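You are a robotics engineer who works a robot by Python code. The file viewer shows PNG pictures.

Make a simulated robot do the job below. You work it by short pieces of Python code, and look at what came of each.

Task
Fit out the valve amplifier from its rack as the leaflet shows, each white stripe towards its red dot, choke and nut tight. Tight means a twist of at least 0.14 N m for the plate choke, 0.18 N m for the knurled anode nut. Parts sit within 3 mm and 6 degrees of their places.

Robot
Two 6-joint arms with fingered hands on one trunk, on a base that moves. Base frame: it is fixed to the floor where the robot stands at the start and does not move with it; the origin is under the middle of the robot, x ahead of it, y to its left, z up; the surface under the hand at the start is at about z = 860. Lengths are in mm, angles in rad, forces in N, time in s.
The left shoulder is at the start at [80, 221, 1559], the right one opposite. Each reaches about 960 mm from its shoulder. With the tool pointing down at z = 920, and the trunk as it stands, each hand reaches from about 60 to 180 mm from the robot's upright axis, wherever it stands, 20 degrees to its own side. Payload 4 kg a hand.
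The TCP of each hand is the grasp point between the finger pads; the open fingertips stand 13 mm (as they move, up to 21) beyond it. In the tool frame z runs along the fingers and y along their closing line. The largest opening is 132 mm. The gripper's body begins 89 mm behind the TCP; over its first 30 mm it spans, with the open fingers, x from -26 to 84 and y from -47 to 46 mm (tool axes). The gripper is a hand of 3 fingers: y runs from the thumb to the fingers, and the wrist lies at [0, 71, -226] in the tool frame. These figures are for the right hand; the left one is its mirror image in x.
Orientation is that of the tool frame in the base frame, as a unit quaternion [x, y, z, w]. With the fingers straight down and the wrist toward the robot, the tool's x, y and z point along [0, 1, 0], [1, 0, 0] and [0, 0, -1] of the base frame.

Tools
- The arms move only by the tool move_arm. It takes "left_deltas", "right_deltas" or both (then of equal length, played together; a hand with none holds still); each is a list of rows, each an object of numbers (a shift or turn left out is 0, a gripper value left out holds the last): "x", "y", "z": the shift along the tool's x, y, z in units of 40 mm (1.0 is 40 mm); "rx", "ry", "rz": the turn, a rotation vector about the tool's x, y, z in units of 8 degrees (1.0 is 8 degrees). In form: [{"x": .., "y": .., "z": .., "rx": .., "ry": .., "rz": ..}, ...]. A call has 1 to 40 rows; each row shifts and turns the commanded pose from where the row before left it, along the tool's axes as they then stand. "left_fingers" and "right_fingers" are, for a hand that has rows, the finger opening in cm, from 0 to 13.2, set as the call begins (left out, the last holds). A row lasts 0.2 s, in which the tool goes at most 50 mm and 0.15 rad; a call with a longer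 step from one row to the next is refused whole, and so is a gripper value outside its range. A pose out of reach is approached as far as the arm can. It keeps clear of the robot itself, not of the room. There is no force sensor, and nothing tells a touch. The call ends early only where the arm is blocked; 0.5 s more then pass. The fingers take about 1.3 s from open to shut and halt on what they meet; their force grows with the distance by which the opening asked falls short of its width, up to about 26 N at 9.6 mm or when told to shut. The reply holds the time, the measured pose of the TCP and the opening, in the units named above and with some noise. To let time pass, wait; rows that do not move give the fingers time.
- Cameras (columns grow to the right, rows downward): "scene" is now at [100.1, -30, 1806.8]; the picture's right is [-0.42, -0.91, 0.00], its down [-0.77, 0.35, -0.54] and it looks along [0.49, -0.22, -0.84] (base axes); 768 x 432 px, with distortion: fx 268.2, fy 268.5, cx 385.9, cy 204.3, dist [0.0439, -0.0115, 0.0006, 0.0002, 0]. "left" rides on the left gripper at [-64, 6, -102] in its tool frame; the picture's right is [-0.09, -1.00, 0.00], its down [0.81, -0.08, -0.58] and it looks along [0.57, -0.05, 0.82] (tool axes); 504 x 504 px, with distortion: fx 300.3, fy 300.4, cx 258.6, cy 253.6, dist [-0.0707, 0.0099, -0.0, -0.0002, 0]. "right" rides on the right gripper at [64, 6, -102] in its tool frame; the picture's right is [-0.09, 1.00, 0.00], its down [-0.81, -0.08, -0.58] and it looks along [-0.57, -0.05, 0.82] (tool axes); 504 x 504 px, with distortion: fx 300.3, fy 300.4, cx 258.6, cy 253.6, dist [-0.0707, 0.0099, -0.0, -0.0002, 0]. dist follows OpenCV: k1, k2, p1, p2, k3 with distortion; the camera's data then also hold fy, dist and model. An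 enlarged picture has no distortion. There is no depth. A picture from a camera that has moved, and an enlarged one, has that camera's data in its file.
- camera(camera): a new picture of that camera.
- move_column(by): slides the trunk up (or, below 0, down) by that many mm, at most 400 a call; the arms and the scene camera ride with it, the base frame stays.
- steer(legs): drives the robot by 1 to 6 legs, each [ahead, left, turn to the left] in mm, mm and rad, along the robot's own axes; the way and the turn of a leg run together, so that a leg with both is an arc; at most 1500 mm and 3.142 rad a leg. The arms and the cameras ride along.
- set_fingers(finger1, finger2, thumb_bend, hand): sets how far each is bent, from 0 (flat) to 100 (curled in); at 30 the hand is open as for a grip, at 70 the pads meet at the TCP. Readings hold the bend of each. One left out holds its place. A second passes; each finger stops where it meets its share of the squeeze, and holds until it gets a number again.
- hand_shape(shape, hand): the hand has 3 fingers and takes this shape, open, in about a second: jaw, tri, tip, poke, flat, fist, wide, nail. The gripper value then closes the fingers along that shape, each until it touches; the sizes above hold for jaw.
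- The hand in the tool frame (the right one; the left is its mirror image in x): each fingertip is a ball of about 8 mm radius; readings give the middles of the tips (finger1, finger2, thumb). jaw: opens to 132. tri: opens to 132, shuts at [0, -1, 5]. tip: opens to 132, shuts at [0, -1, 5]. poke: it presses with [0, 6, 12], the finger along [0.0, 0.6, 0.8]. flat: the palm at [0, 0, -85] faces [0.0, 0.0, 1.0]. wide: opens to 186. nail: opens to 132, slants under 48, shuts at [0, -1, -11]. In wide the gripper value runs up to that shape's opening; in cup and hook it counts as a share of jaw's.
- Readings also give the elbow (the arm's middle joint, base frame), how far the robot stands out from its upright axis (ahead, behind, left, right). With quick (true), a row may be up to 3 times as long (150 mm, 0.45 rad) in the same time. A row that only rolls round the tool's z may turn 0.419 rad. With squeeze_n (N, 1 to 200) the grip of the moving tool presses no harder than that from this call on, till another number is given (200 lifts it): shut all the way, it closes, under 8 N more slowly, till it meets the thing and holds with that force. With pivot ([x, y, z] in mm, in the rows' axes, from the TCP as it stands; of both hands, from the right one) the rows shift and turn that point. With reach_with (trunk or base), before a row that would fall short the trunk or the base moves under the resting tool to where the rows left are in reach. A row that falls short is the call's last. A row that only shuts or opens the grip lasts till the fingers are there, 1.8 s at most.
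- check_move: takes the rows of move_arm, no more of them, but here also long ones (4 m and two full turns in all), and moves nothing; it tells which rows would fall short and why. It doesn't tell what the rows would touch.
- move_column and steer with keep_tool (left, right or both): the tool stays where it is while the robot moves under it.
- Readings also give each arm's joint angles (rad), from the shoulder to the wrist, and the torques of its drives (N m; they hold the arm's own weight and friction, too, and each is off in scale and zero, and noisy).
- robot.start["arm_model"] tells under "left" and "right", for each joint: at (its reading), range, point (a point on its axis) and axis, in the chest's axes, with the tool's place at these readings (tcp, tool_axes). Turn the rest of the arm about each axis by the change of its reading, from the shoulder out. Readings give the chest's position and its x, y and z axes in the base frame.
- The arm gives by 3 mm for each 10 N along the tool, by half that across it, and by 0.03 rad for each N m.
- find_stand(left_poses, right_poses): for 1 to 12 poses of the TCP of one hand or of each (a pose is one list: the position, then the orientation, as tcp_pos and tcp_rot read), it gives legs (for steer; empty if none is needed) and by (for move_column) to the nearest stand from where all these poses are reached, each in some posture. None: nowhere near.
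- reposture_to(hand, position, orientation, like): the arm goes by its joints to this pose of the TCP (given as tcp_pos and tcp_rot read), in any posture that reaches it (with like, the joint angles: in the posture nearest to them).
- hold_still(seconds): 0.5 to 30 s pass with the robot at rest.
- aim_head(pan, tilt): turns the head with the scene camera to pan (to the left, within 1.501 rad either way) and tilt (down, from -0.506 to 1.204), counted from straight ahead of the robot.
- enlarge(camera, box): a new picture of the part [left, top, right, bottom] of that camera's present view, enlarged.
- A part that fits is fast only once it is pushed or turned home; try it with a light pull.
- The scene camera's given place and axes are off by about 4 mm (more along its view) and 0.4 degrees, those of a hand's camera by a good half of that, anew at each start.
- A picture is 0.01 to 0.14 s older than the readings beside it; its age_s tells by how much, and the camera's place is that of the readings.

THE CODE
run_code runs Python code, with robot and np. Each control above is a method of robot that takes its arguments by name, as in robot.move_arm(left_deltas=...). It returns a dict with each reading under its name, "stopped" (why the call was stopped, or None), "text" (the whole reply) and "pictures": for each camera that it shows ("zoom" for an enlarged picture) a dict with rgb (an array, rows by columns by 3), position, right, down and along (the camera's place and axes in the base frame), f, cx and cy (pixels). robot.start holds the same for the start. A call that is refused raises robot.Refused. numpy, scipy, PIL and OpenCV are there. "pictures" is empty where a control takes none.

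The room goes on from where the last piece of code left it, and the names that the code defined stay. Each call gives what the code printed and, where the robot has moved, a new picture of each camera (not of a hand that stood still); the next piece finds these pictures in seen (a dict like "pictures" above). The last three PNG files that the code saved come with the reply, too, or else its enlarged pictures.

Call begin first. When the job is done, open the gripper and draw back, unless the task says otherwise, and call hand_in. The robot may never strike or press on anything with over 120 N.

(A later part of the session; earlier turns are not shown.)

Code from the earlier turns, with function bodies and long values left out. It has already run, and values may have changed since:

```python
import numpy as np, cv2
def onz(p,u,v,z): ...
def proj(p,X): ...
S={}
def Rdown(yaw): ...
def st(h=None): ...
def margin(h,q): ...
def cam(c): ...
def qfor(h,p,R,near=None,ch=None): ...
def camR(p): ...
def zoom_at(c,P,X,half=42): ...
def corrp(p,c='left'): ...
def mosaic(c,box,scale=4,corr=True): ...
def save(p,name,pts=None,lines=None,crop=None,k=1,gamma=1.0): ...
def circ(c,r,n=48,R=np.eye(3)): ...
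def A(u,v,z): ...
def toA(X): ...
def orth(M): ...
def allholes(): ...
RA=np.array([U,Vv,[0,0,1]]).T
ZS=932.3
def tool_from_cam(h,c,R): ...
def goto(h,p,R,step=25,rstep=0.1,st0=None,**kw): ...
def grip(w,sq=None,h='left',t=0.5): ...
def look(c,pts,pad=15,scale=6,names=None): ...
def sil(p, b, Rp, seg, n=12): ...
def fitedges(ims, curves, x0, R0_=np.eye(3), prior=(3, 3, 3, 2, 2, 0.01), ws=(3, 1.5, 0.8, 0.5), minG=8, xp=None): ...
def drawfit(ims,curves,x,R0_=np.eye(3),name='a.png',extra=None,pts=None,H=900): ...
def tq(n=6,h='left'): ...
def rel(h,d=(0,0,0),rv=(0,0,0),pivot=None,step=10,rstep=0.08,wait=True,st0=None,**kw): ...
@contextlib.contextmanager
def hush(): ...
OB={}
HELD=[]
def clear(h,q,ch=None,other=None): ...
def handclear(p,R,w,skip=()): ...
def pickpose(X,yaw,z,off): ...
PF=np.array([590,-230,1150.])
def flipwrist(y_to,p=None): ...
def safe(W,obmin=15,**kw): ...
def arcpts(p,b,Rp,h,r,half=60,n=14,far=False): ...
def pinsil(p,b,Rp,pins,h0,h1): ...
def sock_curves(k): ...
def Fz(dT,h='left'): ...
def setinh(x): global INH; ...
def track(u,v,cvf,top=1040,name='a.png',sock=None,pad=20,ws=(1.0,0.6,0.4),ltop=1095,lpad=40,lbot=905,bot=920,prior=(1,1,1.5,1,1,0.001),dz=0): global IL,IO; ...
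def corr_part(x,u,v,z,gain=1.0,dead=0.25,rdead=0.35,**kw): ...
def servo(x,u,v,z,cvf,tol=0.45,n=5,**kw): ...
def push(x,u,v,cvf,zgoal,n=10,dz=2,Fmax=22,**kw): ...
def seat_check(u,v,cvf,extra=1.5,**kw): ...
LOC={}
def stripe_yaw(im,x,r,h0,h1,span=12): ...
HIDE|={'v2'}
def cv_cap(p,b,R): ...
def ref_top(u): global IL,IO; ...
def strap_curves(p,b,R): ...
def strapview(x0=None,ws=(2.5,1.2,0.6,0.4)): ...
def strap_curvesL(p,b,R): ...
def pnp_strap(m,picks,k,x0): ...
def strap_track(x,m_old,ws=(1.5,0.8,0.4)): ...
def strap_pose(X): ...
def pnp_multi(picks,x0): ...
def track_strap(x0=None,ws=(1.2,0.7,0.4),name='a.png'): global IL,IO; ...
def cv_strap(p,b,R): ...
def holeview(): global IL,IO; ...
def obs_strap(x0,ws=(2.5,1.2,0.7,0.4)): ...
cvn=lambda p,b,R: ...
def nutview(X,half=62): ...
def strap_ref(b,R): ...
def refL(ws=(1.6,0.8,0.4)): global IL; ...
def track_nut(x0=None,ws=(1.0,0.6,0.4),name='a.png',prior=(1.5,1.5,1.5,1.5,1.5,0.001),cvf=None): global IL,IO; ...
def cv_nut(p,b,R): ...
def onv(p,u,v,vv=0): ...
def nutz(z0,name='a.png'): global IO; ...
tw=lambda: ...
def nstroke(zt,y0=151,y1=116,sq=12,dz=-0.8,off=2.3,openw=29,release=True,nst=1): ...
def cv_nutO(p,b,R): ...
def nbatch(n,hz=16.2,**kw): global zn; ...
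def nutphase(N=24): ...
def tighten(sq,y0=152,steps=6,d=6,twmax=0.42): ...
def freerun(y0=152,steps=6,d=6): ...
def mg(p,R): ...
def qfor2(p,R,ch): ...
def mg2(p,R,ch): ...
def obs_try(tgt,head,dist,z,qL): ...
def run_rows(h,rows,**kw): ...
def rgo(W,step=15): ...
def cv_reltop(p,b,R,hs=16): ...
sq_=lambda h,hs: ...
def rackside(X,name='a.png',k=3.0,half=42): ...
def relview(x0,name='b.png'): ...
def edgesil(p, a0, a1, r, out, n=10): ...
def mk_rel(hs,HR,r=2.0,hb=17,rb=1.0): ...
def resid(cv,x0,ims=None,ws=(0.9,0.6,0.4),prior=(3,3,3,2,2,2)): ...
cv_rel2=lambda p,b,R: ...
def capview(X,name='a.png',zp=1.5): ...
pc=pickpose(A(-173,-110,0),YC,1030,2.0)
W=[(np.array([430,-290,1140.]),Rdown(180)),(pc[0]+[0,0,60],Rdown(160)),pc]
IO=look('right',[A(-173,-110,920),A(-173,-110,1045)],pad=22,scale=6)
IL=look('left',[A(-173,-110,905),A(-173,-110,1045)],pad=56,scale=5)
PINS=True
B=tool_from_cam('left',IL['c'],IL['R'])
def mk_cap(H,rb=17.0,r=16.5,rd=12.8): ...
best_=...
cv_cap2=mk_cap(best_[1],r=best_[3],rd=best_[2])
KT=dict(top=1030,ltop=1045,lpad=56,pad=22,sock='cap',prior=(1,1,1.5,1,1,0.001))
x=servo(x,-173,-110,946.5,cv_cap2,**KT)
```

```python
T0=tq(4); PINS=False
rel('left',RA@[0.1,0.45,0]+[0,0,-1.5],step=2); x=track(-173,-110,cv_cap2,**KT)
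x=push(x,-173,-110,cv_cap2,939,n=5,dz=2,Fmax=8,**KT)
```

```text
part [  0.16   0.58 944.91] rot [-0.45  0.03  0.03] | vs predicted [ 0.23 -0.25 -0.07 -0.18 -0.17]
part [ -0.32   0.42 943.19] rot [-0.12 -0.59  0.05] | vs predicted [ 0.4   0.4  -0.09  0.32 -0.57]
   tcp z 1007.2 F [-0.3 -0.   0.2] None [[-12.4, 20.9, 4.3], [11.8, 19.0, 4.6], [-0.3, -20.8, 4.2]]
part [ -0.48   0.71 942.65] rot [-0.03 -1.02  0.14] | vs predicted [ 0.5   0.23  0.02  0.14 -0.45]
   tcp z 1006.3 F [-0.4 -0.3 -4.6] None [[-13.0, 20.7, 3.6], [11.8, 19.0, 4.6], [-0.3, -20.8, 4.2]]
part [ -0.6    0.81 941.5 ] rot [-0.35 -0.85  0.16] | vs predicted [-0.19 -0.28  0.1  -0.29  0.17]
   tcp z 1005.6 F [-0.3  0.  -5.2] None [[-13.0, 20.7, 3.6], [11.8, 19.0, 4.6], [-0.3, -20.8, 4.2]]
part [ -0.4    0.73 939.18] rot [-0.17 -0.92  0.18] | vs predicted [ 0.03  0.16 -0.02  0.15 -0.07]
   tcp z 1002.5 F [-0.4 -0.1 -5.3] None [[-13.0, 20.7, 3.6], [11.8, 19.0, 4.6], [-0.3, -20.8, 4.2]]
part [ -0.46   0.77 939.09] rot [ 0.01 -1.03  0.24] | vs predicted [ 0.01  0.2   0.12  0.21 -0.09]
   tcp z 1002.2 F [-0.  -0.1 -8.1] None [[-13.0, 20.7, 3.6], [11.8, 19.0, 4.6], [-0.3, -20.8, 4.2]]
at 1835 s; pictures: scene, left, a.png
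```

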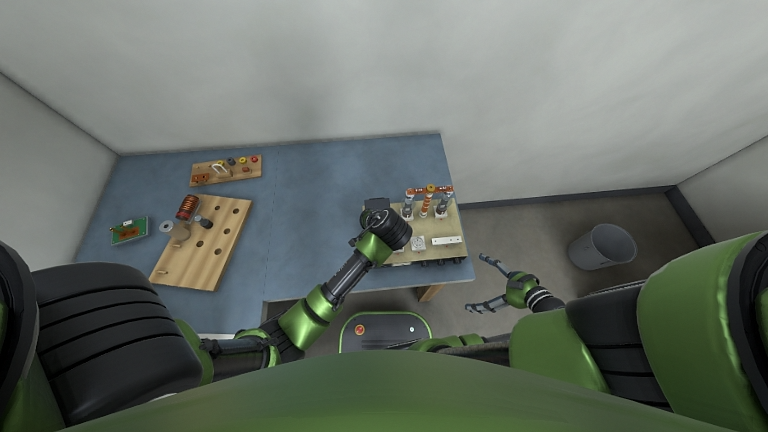

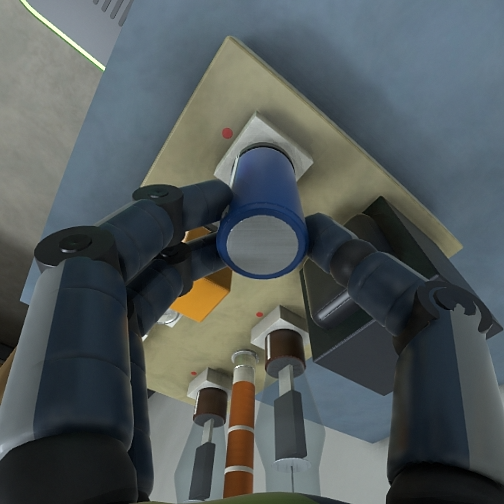

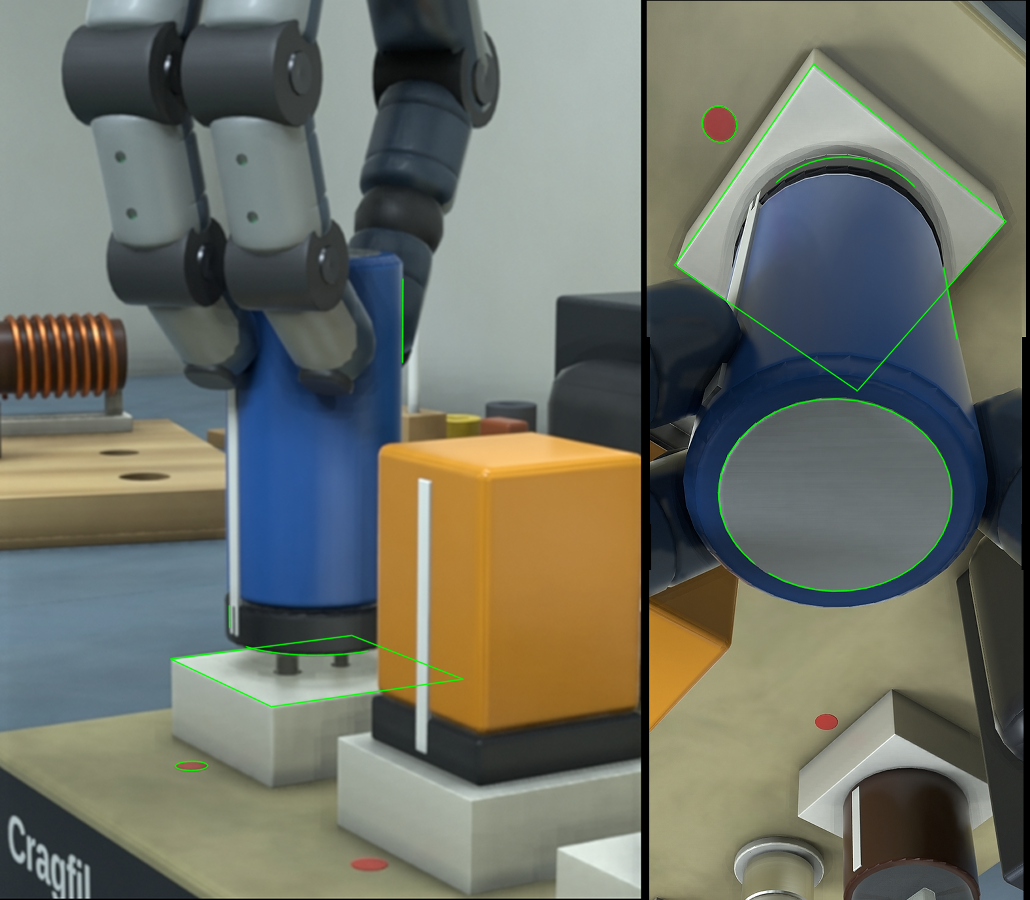

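```python
rel('left',[0.9,0,0]); grip(0,sq=24)
x=push(x,-173,-110,cv_cap2,932.9,n=8,dz=2,Fmax=24,**KT)
```

```text
grip 27.1 [[-13.0, 20.7, 3.6], [11.8, 19.1, 4.2], [-0.4, -20.7, 2.9]] [62.0, 64.0, 62.0]
part [ -0.5    0.94 938.55] rot [-0.05 -0.7   0.26] | vs predicted [-0.3   0.05  0.31 -0.04  0.21]
   tcp z 1002.4 F [ 0.7 -0.6 -9.9] None [[-13.0, 20.7, 3.6], [11.8, 19.1, 4.2], [-0.4, -20.7, 2.9]]
part [ -0.39   1.04 937.02] rot [ 0.4  -1.15  0.3 ] | vs predicted [ 0.42  0.36 -0.06  0.42 -0.41]
   tcp z 1000.4 F [ -0.1  -0.6 -11.5] None [[-13.0, 20.7, 3.6], [11.8, 19.1, 4.2], [-0.4, -20.7, 2.9]]
part [ -0.37   1.04 933.89] rot [ 0.31 -1.06  0.3 ] | vs predicted [-0.1   0.07  0.2  -0.05  0.1 ]
   tcp z 996.8 F [ 0.4 -0.8 -9.9] None [[-13.0, 20.7, 3.6], [11.8, 19.1, 4.2], [-0.4, -20.7, 2.9]]
part [ -0.46   0.93 932.49] rot [ 0.41 -0.85  0.33] | vs predicted [-0.14  0.14  0.02  0.15  0.23]
   tcp z 996.2 F [  0.5  -0.8 -10.1] None [[-13.0, 20.7, 3.6], [11.8, 19.1, 4.2], [-0.4, -20.7, 2.9]]
at 1849 s; pictures: scene, left, a.png
```

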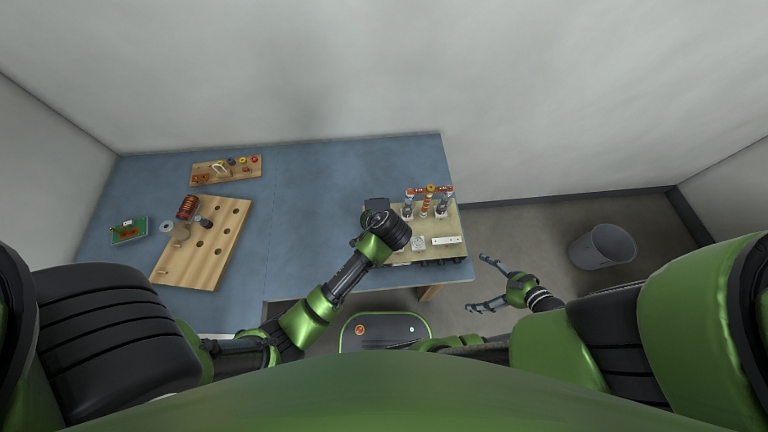

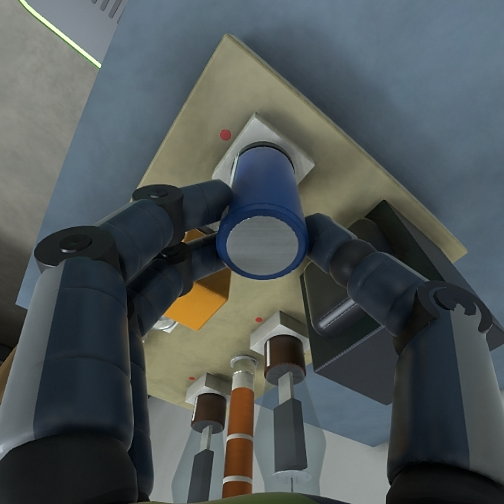

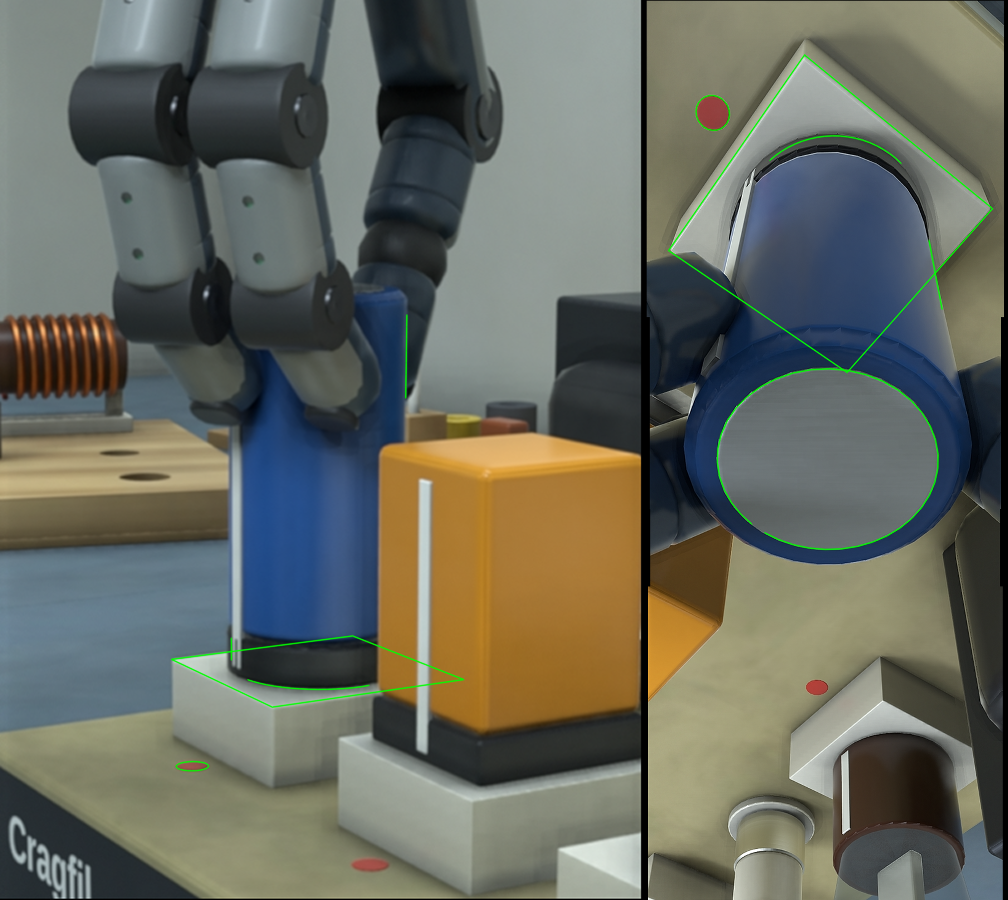

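```python
x=push(x,-173,-110,cv_cap2,0,n=2,dz=2,Fmax=14,**KT)
rel('left',[0,0,5],step=2)
x=seat_check(-173,-110,cv_cap2,extra=0.01,**KT)
assert x[2]<933
grip(46); HELD[:]=[]; HIDE.add('cap')
rel('left',[0,0,16],step=5); rel('left',[0,0,50],step=15)
OB['cap']=(*A(-173,-110,0)[:2],18,1007)
with hush(): IO=look('right',[A(-195,-110,920),A(-80,-110,920),A(-107,-110,1010),A(-173,-110,1015)],pad=14,scale=6)
save(IO,'b.png',k=1.3,lines=[circ(A(-173,-110,ZS),17),circ(A(-173,-110,ZS+73.5),16.5)])
```

```text
part [ -0.49   0.7  932.31] rot [ 0.52 -0.7   0.34] | vs predicted [-0.17  0.28  0.33  0.19  0.18]
   tcp z 995.3 F [  0.3  -1.1 -14.6] None [[-13.0, 20.7, 3.6], [11.8, 19.1, 4.2], [-0.4, -20.7, 2.9]]
part [ -0.49   0.25 932.35] rot [ 0.61 -0.43  0.31] | vs predicted [-0.2  -0.02 -0.52 -0.07  0.32]
   tcp z 995.9 F [-0.3 -0.8 -4.4] None [[-13.0, 20.7, 3.6], [11.8, 19.1, 4.2], [-0.4, -20.7, 2.9]]
part [ -0.54   0.28 932.4 ] rot [ 0.45 -0.12  0.3 ] | vs predicted [-0.26 -0.46 -0.83 -0.29  0.27]
pull [0.5 0.5 5. ] after 4 mm
grip 46.2 [[-11.7, 30.2, 5.4], [11.7, 30.9, 4.5], [-0.4, -32.8, 2.9]] [56.0, 56.0, 56.0]
at 1868 s; pictures: scene, left, a.png, b.png
```

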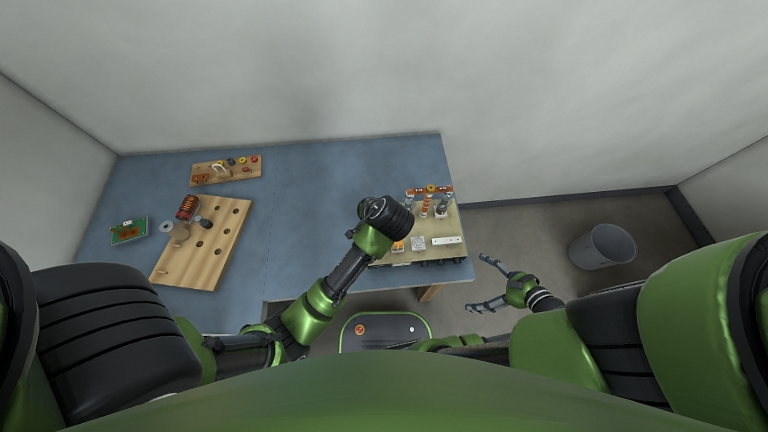

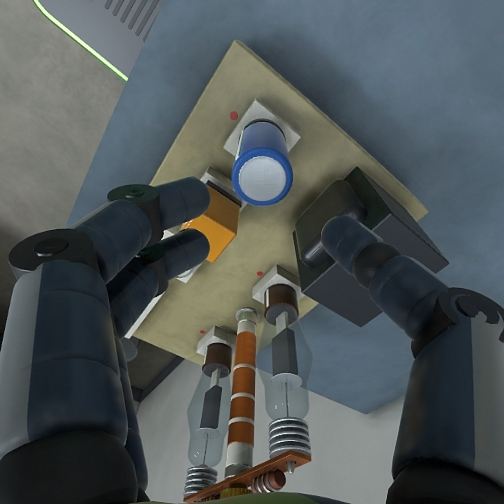

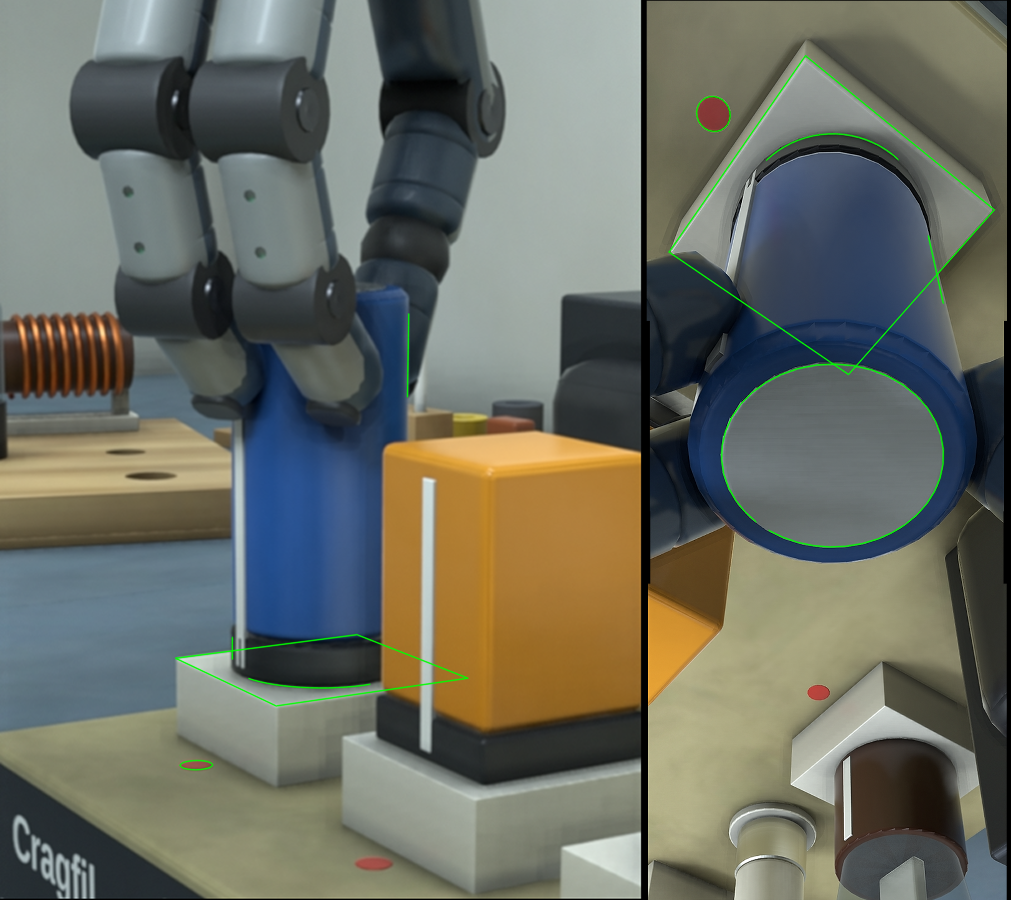

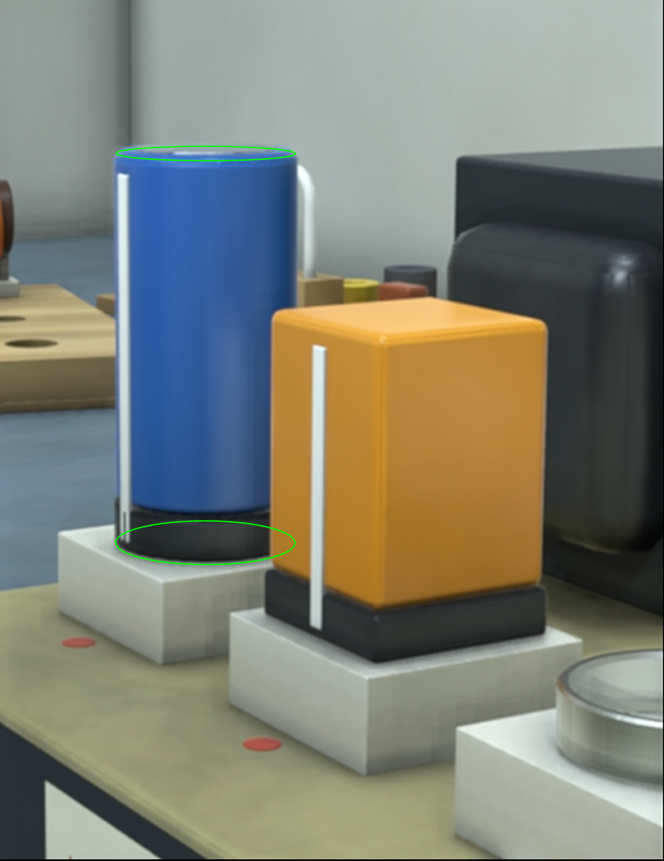

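```python
SM=np.array([836.2,-78.3,962.])
for y in (255,265,275,285):
    for z in (995,1020,1060):
        q=qfor('left',A(-37,-110,z),Rdown(y+103.5),near=np.array([-0.586,-0.077,0,1.916,0.532,-1.382,2.265])); d=clear('left',q); print(y,z,round(margin('left',q),2),round(d['ob']),round(d['arm']),end=' | ')
    print(handclear(np.r_[SM[:2],945],Rdown(y),40,skip=('rsmall','rsmall2')))
grip(40)
W=[(pc[0]+[0,0,60],Rdown(160)),(np.array([430,-290,1140.]),Rdown(180)),(PF,Rdown(212)),(np.array([720,-150,1090.]),Rdown(240)),pickpose(SM,268,1020,1.5),pickpose(SM,270,995,1.5)]
safe(W,obmin=10)
M1=mosaic('left',[170,110,350,310],5); save(M1,'b.png',lines=[circ([*SM[:2],946],12.5),circ([*SM[:2],906.7],14)]); rackside(np.array([836,-78,945.]),'c.png')
```

```text
255 995 0.27 11 102 | 255 1020 0.22 26 100 | 255 1060 0.14 35 102 | [('rcan', -0.1), ('rcoil1', 28.0), ('rcoil2', 59.3)]
265 995 0.38 8 97 | 265 1020 0.32 25 95 | 265 1060 0.24 40 102 | [('rcan', 4.1), ('rcoil1', 33.9), ('rcoil2', 54.1)]
275 995 0.48 6 97 | 275 1020 0.43 23 94 | 275 1060 0.34 48 102 | [('rcan', 11.1), ('rcoil1', 38.9), ('rcoil2', 49.1)]
285 995 0.58 6 99 | 285 1020 0.53 23 97 | 285 1060 0.43 52 100 | [('rcan', 19.5), ('rcoil1', 35.7), ('rcoil2', 43.0)]
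grip 39.2 [[-11.6, 27.7, 4.8], [11.9, 28.7, 4.3], [-0.3, -28.6, 3.4]] [58.0, 58.0, 58.0]
{'leaf': 158, 'wall': 254, 'z': 973, 'arm': 89, 'ob': 25, 'err': np.float64(0.0), 'margin': 0.07}
at 1876 s; pictures: scene, left, b.png, c.png
```

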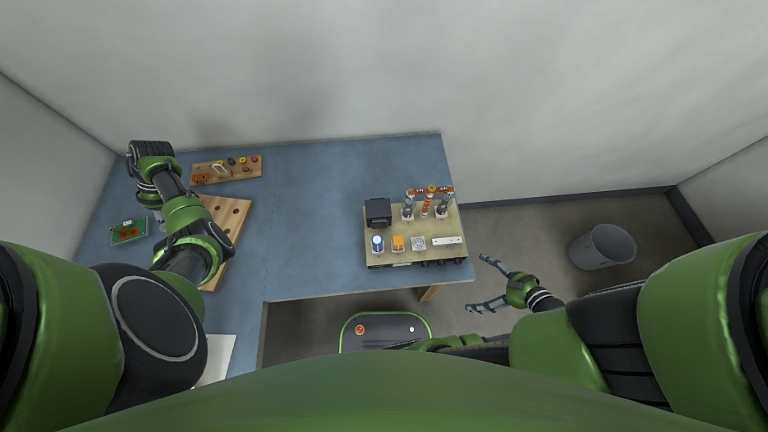

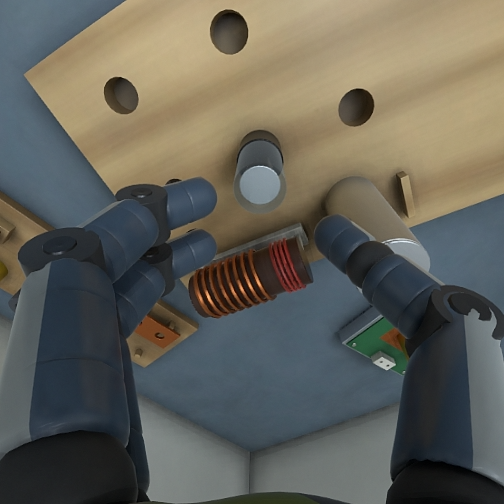

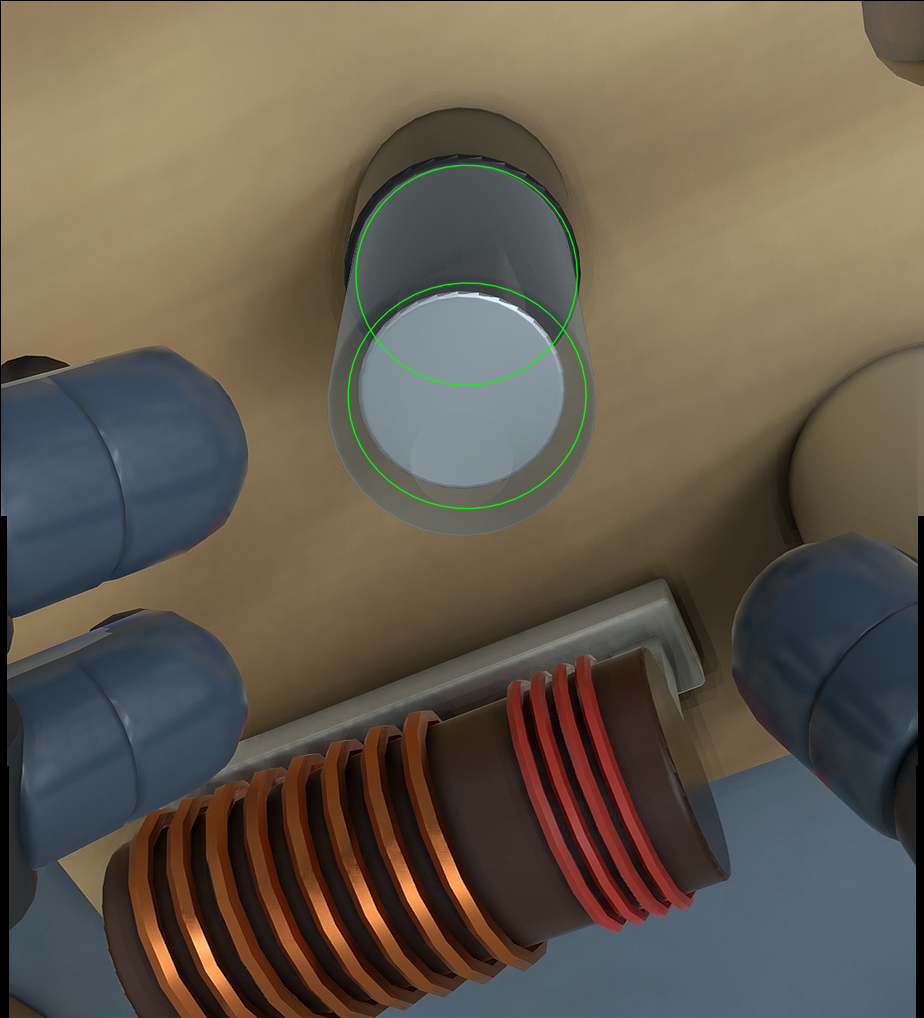

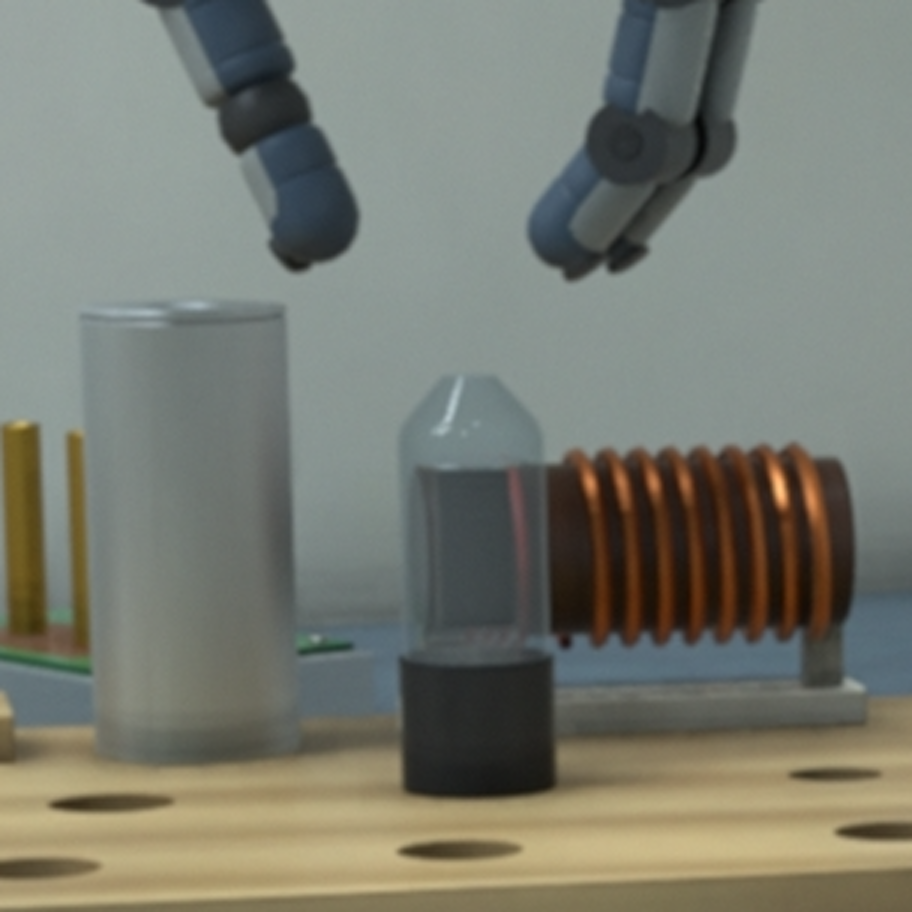

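```python
def smview(X,name='a.png',zp=0.7):
    P=cam('left'); z=corrp(zoom_at('left',P,X,70)); z['cam']='left'
    cv=lambda p,b,R:[circ(b,10.7,40)[:-1]]
    with hush(): x=fitedges([z],cv,np.r_[X,0,0,0],prior=(3,3,zp,.001,.001,.001),ws=(1.8,1.0,0.6,0.4))
    p,R=tool_from_cam('left',z['position'],orth(camR(z))); o=R.T@(x[:3]-p); print('mica at',x[:3].round(1),'in tool',o.round(2))
    save(z,name,k=1.5,lines=cv(z,x[:3],np.eye(3))+[arcpts(z,x[:3],np.eye(3),-62.5,14.5,80,20),arcpts(z,x[:3],np.eye(3),-38,14.5,80,20)]); return o,x[:3]
X=(onz(M1,360,388,945.5)+onz(M1,564,388,945.5))/2; print(X,np.linalg.norm(onz(M1,360,388,945.5)-onz(M1,564,388,945.5)))
YS=278
goto('left',*pickpose(X,YS,975,1.8),step=8)
o,X=smview(X,'b.png'); R=Rdown(YS)
rel('left',R@[o[0],o[1]-1.8,0]+[0,0,-16],step=6)
o,X=smview(X); rackside(np.array([836,-78,945.]),'c.png'); st('left')
```

```text
[835.078 -78.893 945.5  ] 21.412627518398896
mica at [836.  -79.8 946.6] in tool [ 2.14  2.03 28.42]
mica at [835.2 -78.4 946. ] in tool [-1.22  1.55 12.91]
left p [838.4 -78.6 957.9] y [ 0.136 -0.991 -0.002] z [ 0.002  0.002 -1.   ] w 39.2 q [0.686, 0.661, 0.0, 0.733, -0.654, -1.649, -1.189]
base [46.4, -99.1, -0.897] chest [48.6, -100.6, 1557.4] t 1879.4 stopped None
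at 1879 s; pictures: scene, left, b.png, a.png, c.png
```

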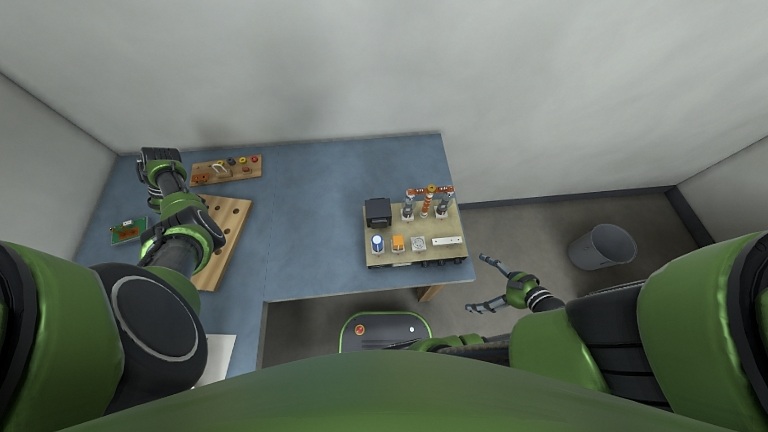

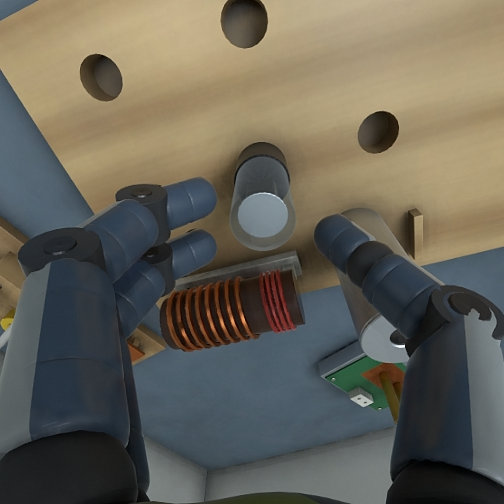

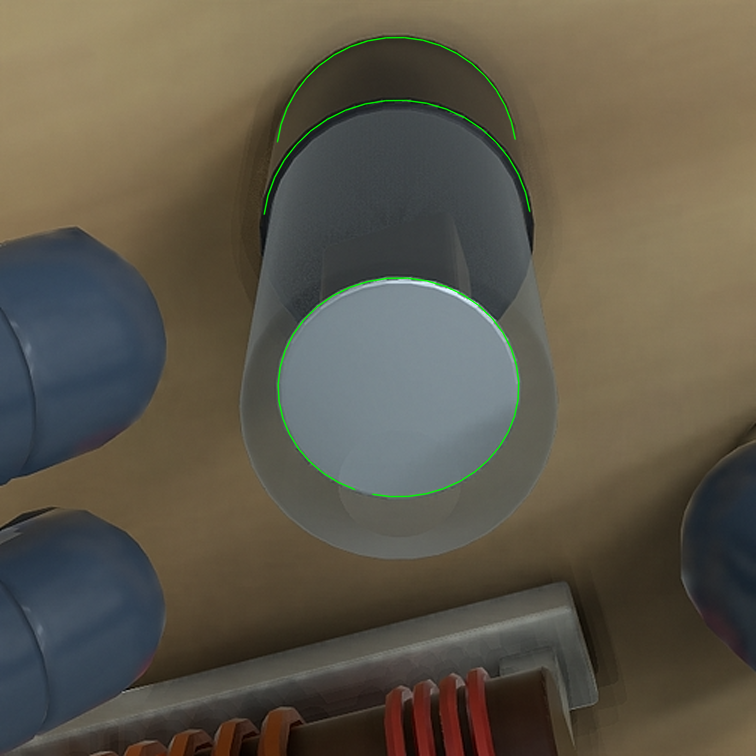

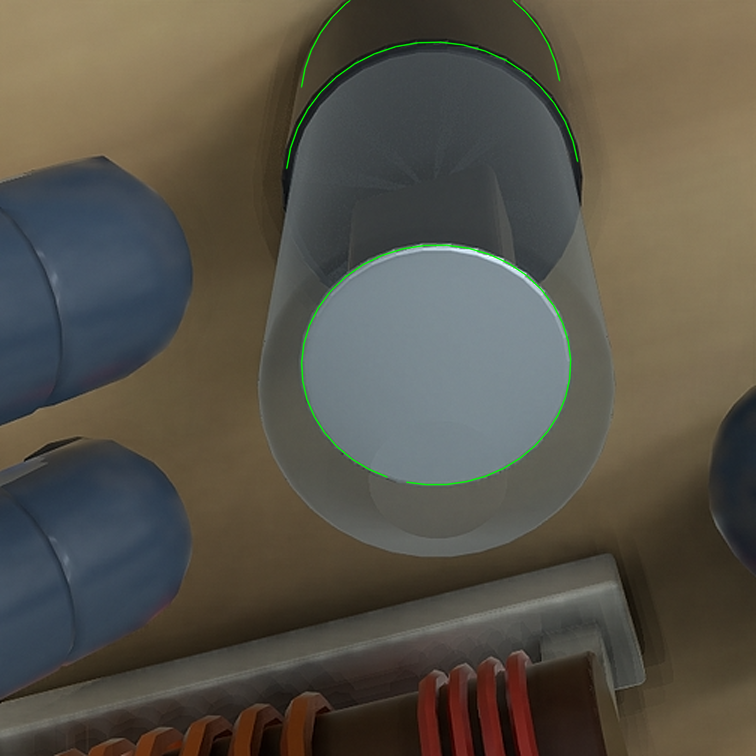

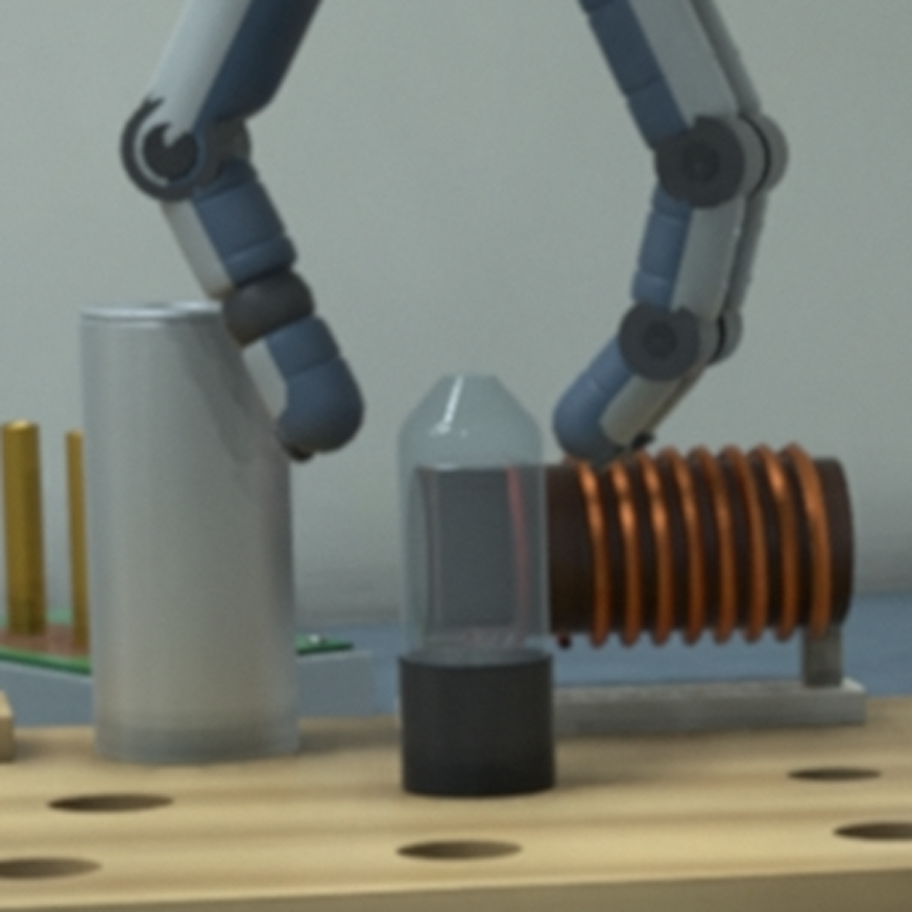

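```python
rel('left',R@[o[0]*0.6,(o[1]-1.8)*0.7,0]+[0,0,-(o[2]+1.5)],step=5)
o,X=smview(X,'b.png'); T0=tq(2)
grip(32); grip(0,sq=5,t=1); grip(0,sq=16)
o,X=smview(X)
for i in range(4):
    rel('left',[0,0,4],step=2); print(Fz(tq(1)-T0).round(1),S['left_fingertips'])
o,X=smview(X+[0,0,16]); rackside(np.array([836,-78,935.]),'c.png')
```

```text
mica at [836.6 -79.2 945.8] in tool [ 0.36  0.52 -1.8 ]
grip 31.8 [[-12.8, 23.9, 4.6], [12.1, 22.9, 6.0], [0.5, -25.2, 3.7]] [60.0, 60.0, 60.0]
grip 20.8 [[-12.0, 19.5, 5.2], [11.8, 18.1, 6.4], [0.0, -19.1, 4.5]] [64.0, 64.0, 64.0]
grip 20.4 [[-11.8, 17.7, 5.3], [11.3, 17.2, 5.4], [-1.1, -18.9, 4.6]] [64.0, 64.0, 64.0]
mica at [836.8 -80.9 946.2] in tool [ 0.31  2.22 -2.19]
[ 0.  -0.3  0.7] [[-11.8, 17.7, 5.3], [11.3, 17.2, 5.4], [-1.1, -18.9, 4.6]]
[ 0.  -0.2  0.3] [[-12.0, 15.9, 3.3], [11.3, 17.2, 5.4], [0.2, -19.0, 4.2]]
[ 0.2 -0.2  0.2] [[-12.0, 15.9, 3.3], [11.3, 17.2, 5.4], [0.2, -19.0, 4.2]]
[-0.1  0.3  0.1] [[-12.0, 15.9, 3.3], [11.3, 17.2, 5.4], [0.2, -19.0, 4.2]]
mica at [828.8 -82.  975.6] in tool [ -7.74   3.73 -14.34]
at 1894 s; pictures: scene, left, b.png, a.png, c.png
```

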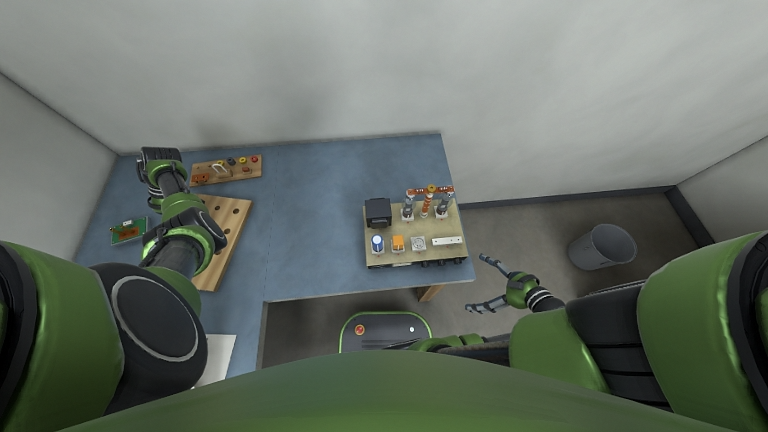

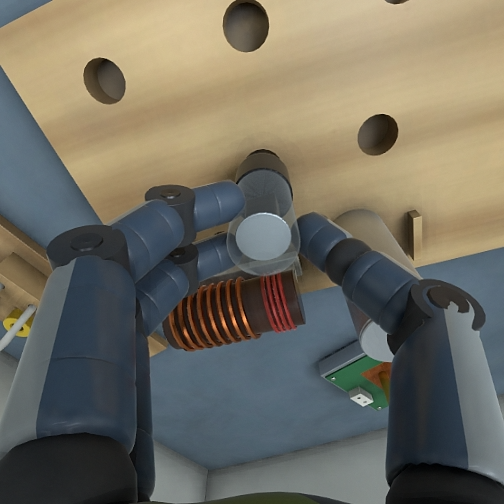

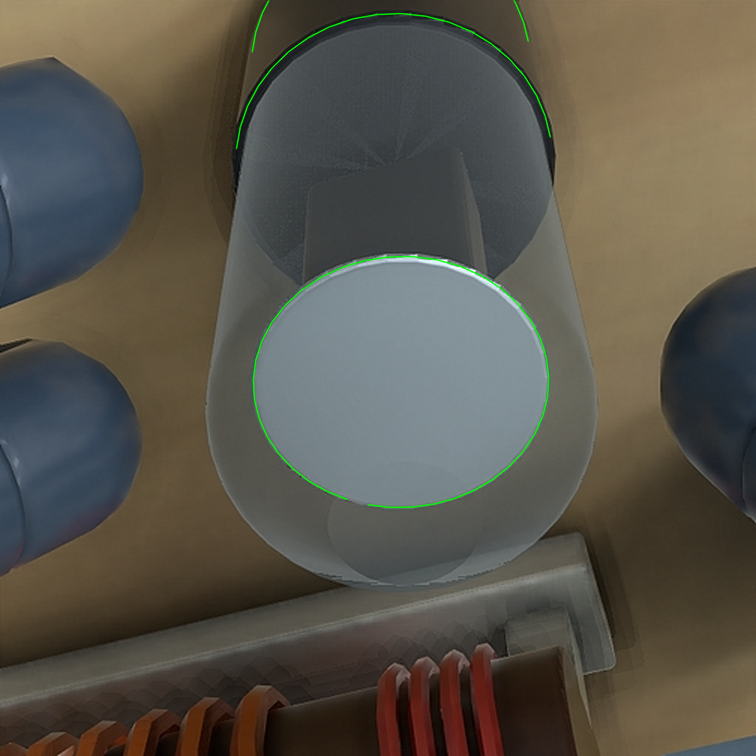

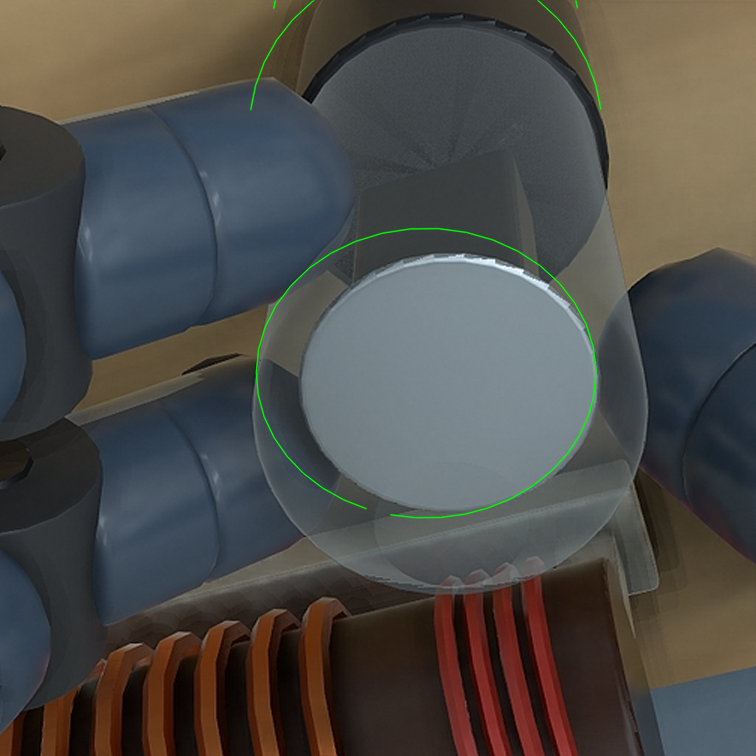

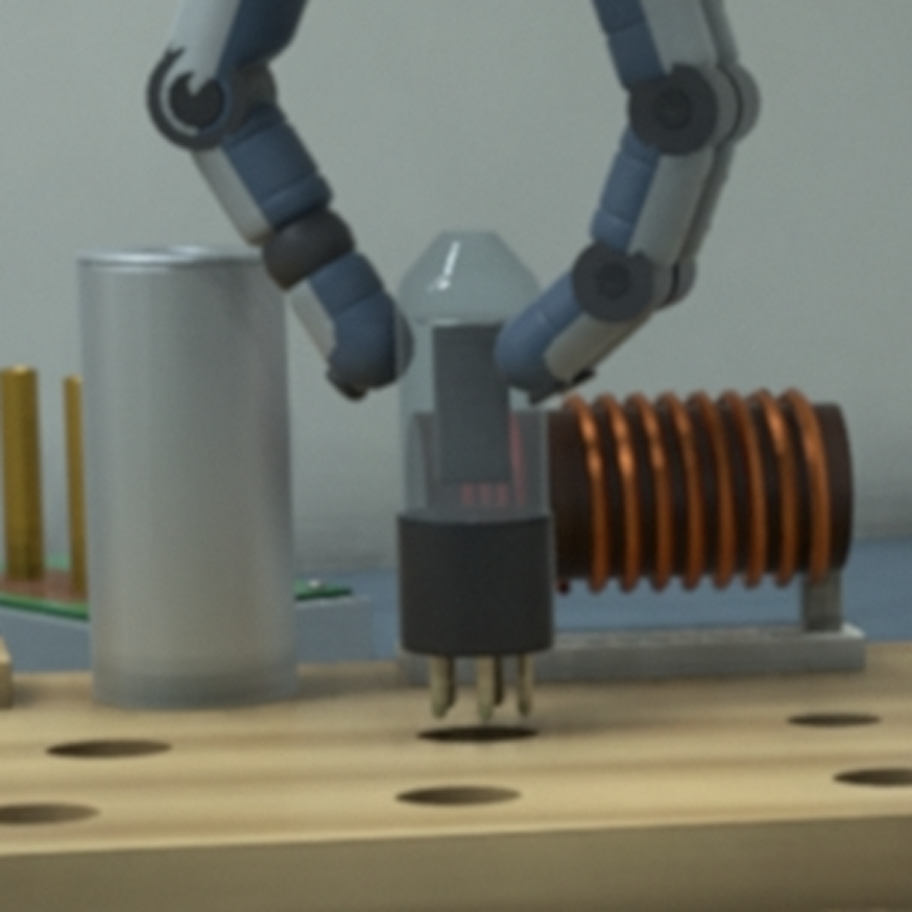

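```python
del OB['rsmall'],OB['rsmall2']
HELD[:]=[(0,2,0,15),(0,2,25,15),(0,2,48,15),(0,2,63,12)]
rel('left',[0,0,26],step=8)
safe([(np.array([745,-135,1010.]),Rdown(265)),(np.array([660,-185,1100.]),Rdown(235)),(PF,Rdown(212))],obmin=10)
flipwrist(85); print(S['left_fingertips'])
YA=YS+103.5-360; ps=pickpose(A(-37,-110,0),YA,1027,2.2)
W=[(np.array([420,-320,1130.]),Rdown(55)),(A(-107,-130,1110),Rdown(35)),(ps[0]+[0,0,65],ps[1]),ps]
safe(W,obmin=12); st('left')
IO=look('right',[A(-37,-110,920),A(-37,-110,1045)],pad=22,scale=6); IL=look('left',[A(-37,-110,905),A(-37,-110,1045)],pad=52,scale=5)
save(IO,'a.png',pts=allholes(),k=1.1); save(IL,'b.png',pts=allholes())
```

```text
{'leaf': 160, 'wall': 257, 'z': 973, 'arm': 163, 'heldz': 920, 'ob': 67, 'err': np.float64(0.0), 'margin': 0.07}
clear {'leaf': 154, 'wall': 238, 'z': 1122, 'arm': 162, 'heldz': 1075, 'ob': 242}
[[-11.8, 15.7, 4.8], [12.4, 16.4, 3.7], [0.2, -19.0, 4.2]]
{'leaf': 160, 'wall': 353, 'z': 1005, 'arm': 91, 'heldz': 952, 'ob': 27, 'err': np.float64(0.0), 'margin': 0.09}
left p [ 197.4 -472.3 1025.4] y [0.927 0.375 0.002] z [ 0.003 -0.002 -1.   ] w 19.9 q [-0.686, 0.117, 0.0, 1.749, 0.63, -1.553, 2.056]
base [46.4, -99.1, -0.897] chest [46.2, -101.5, 1557.5] t 1915.1 stopped None
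locate right 9 ['coil', 'd_cap', 'd_coil', 'd_relay', 'd_small', 'd_v1', 'd_v2'] err 0.06 [-1.  -0.1  0.5 -0.6 -0.   3.6]
locate left 4 ['coil', 'd_v1'] err 0.02 [ 0.3 -1.2  0.2 -1.1  0.2  0.5]
at 1915 s; pictures: scene, left, a.png, b.png
```

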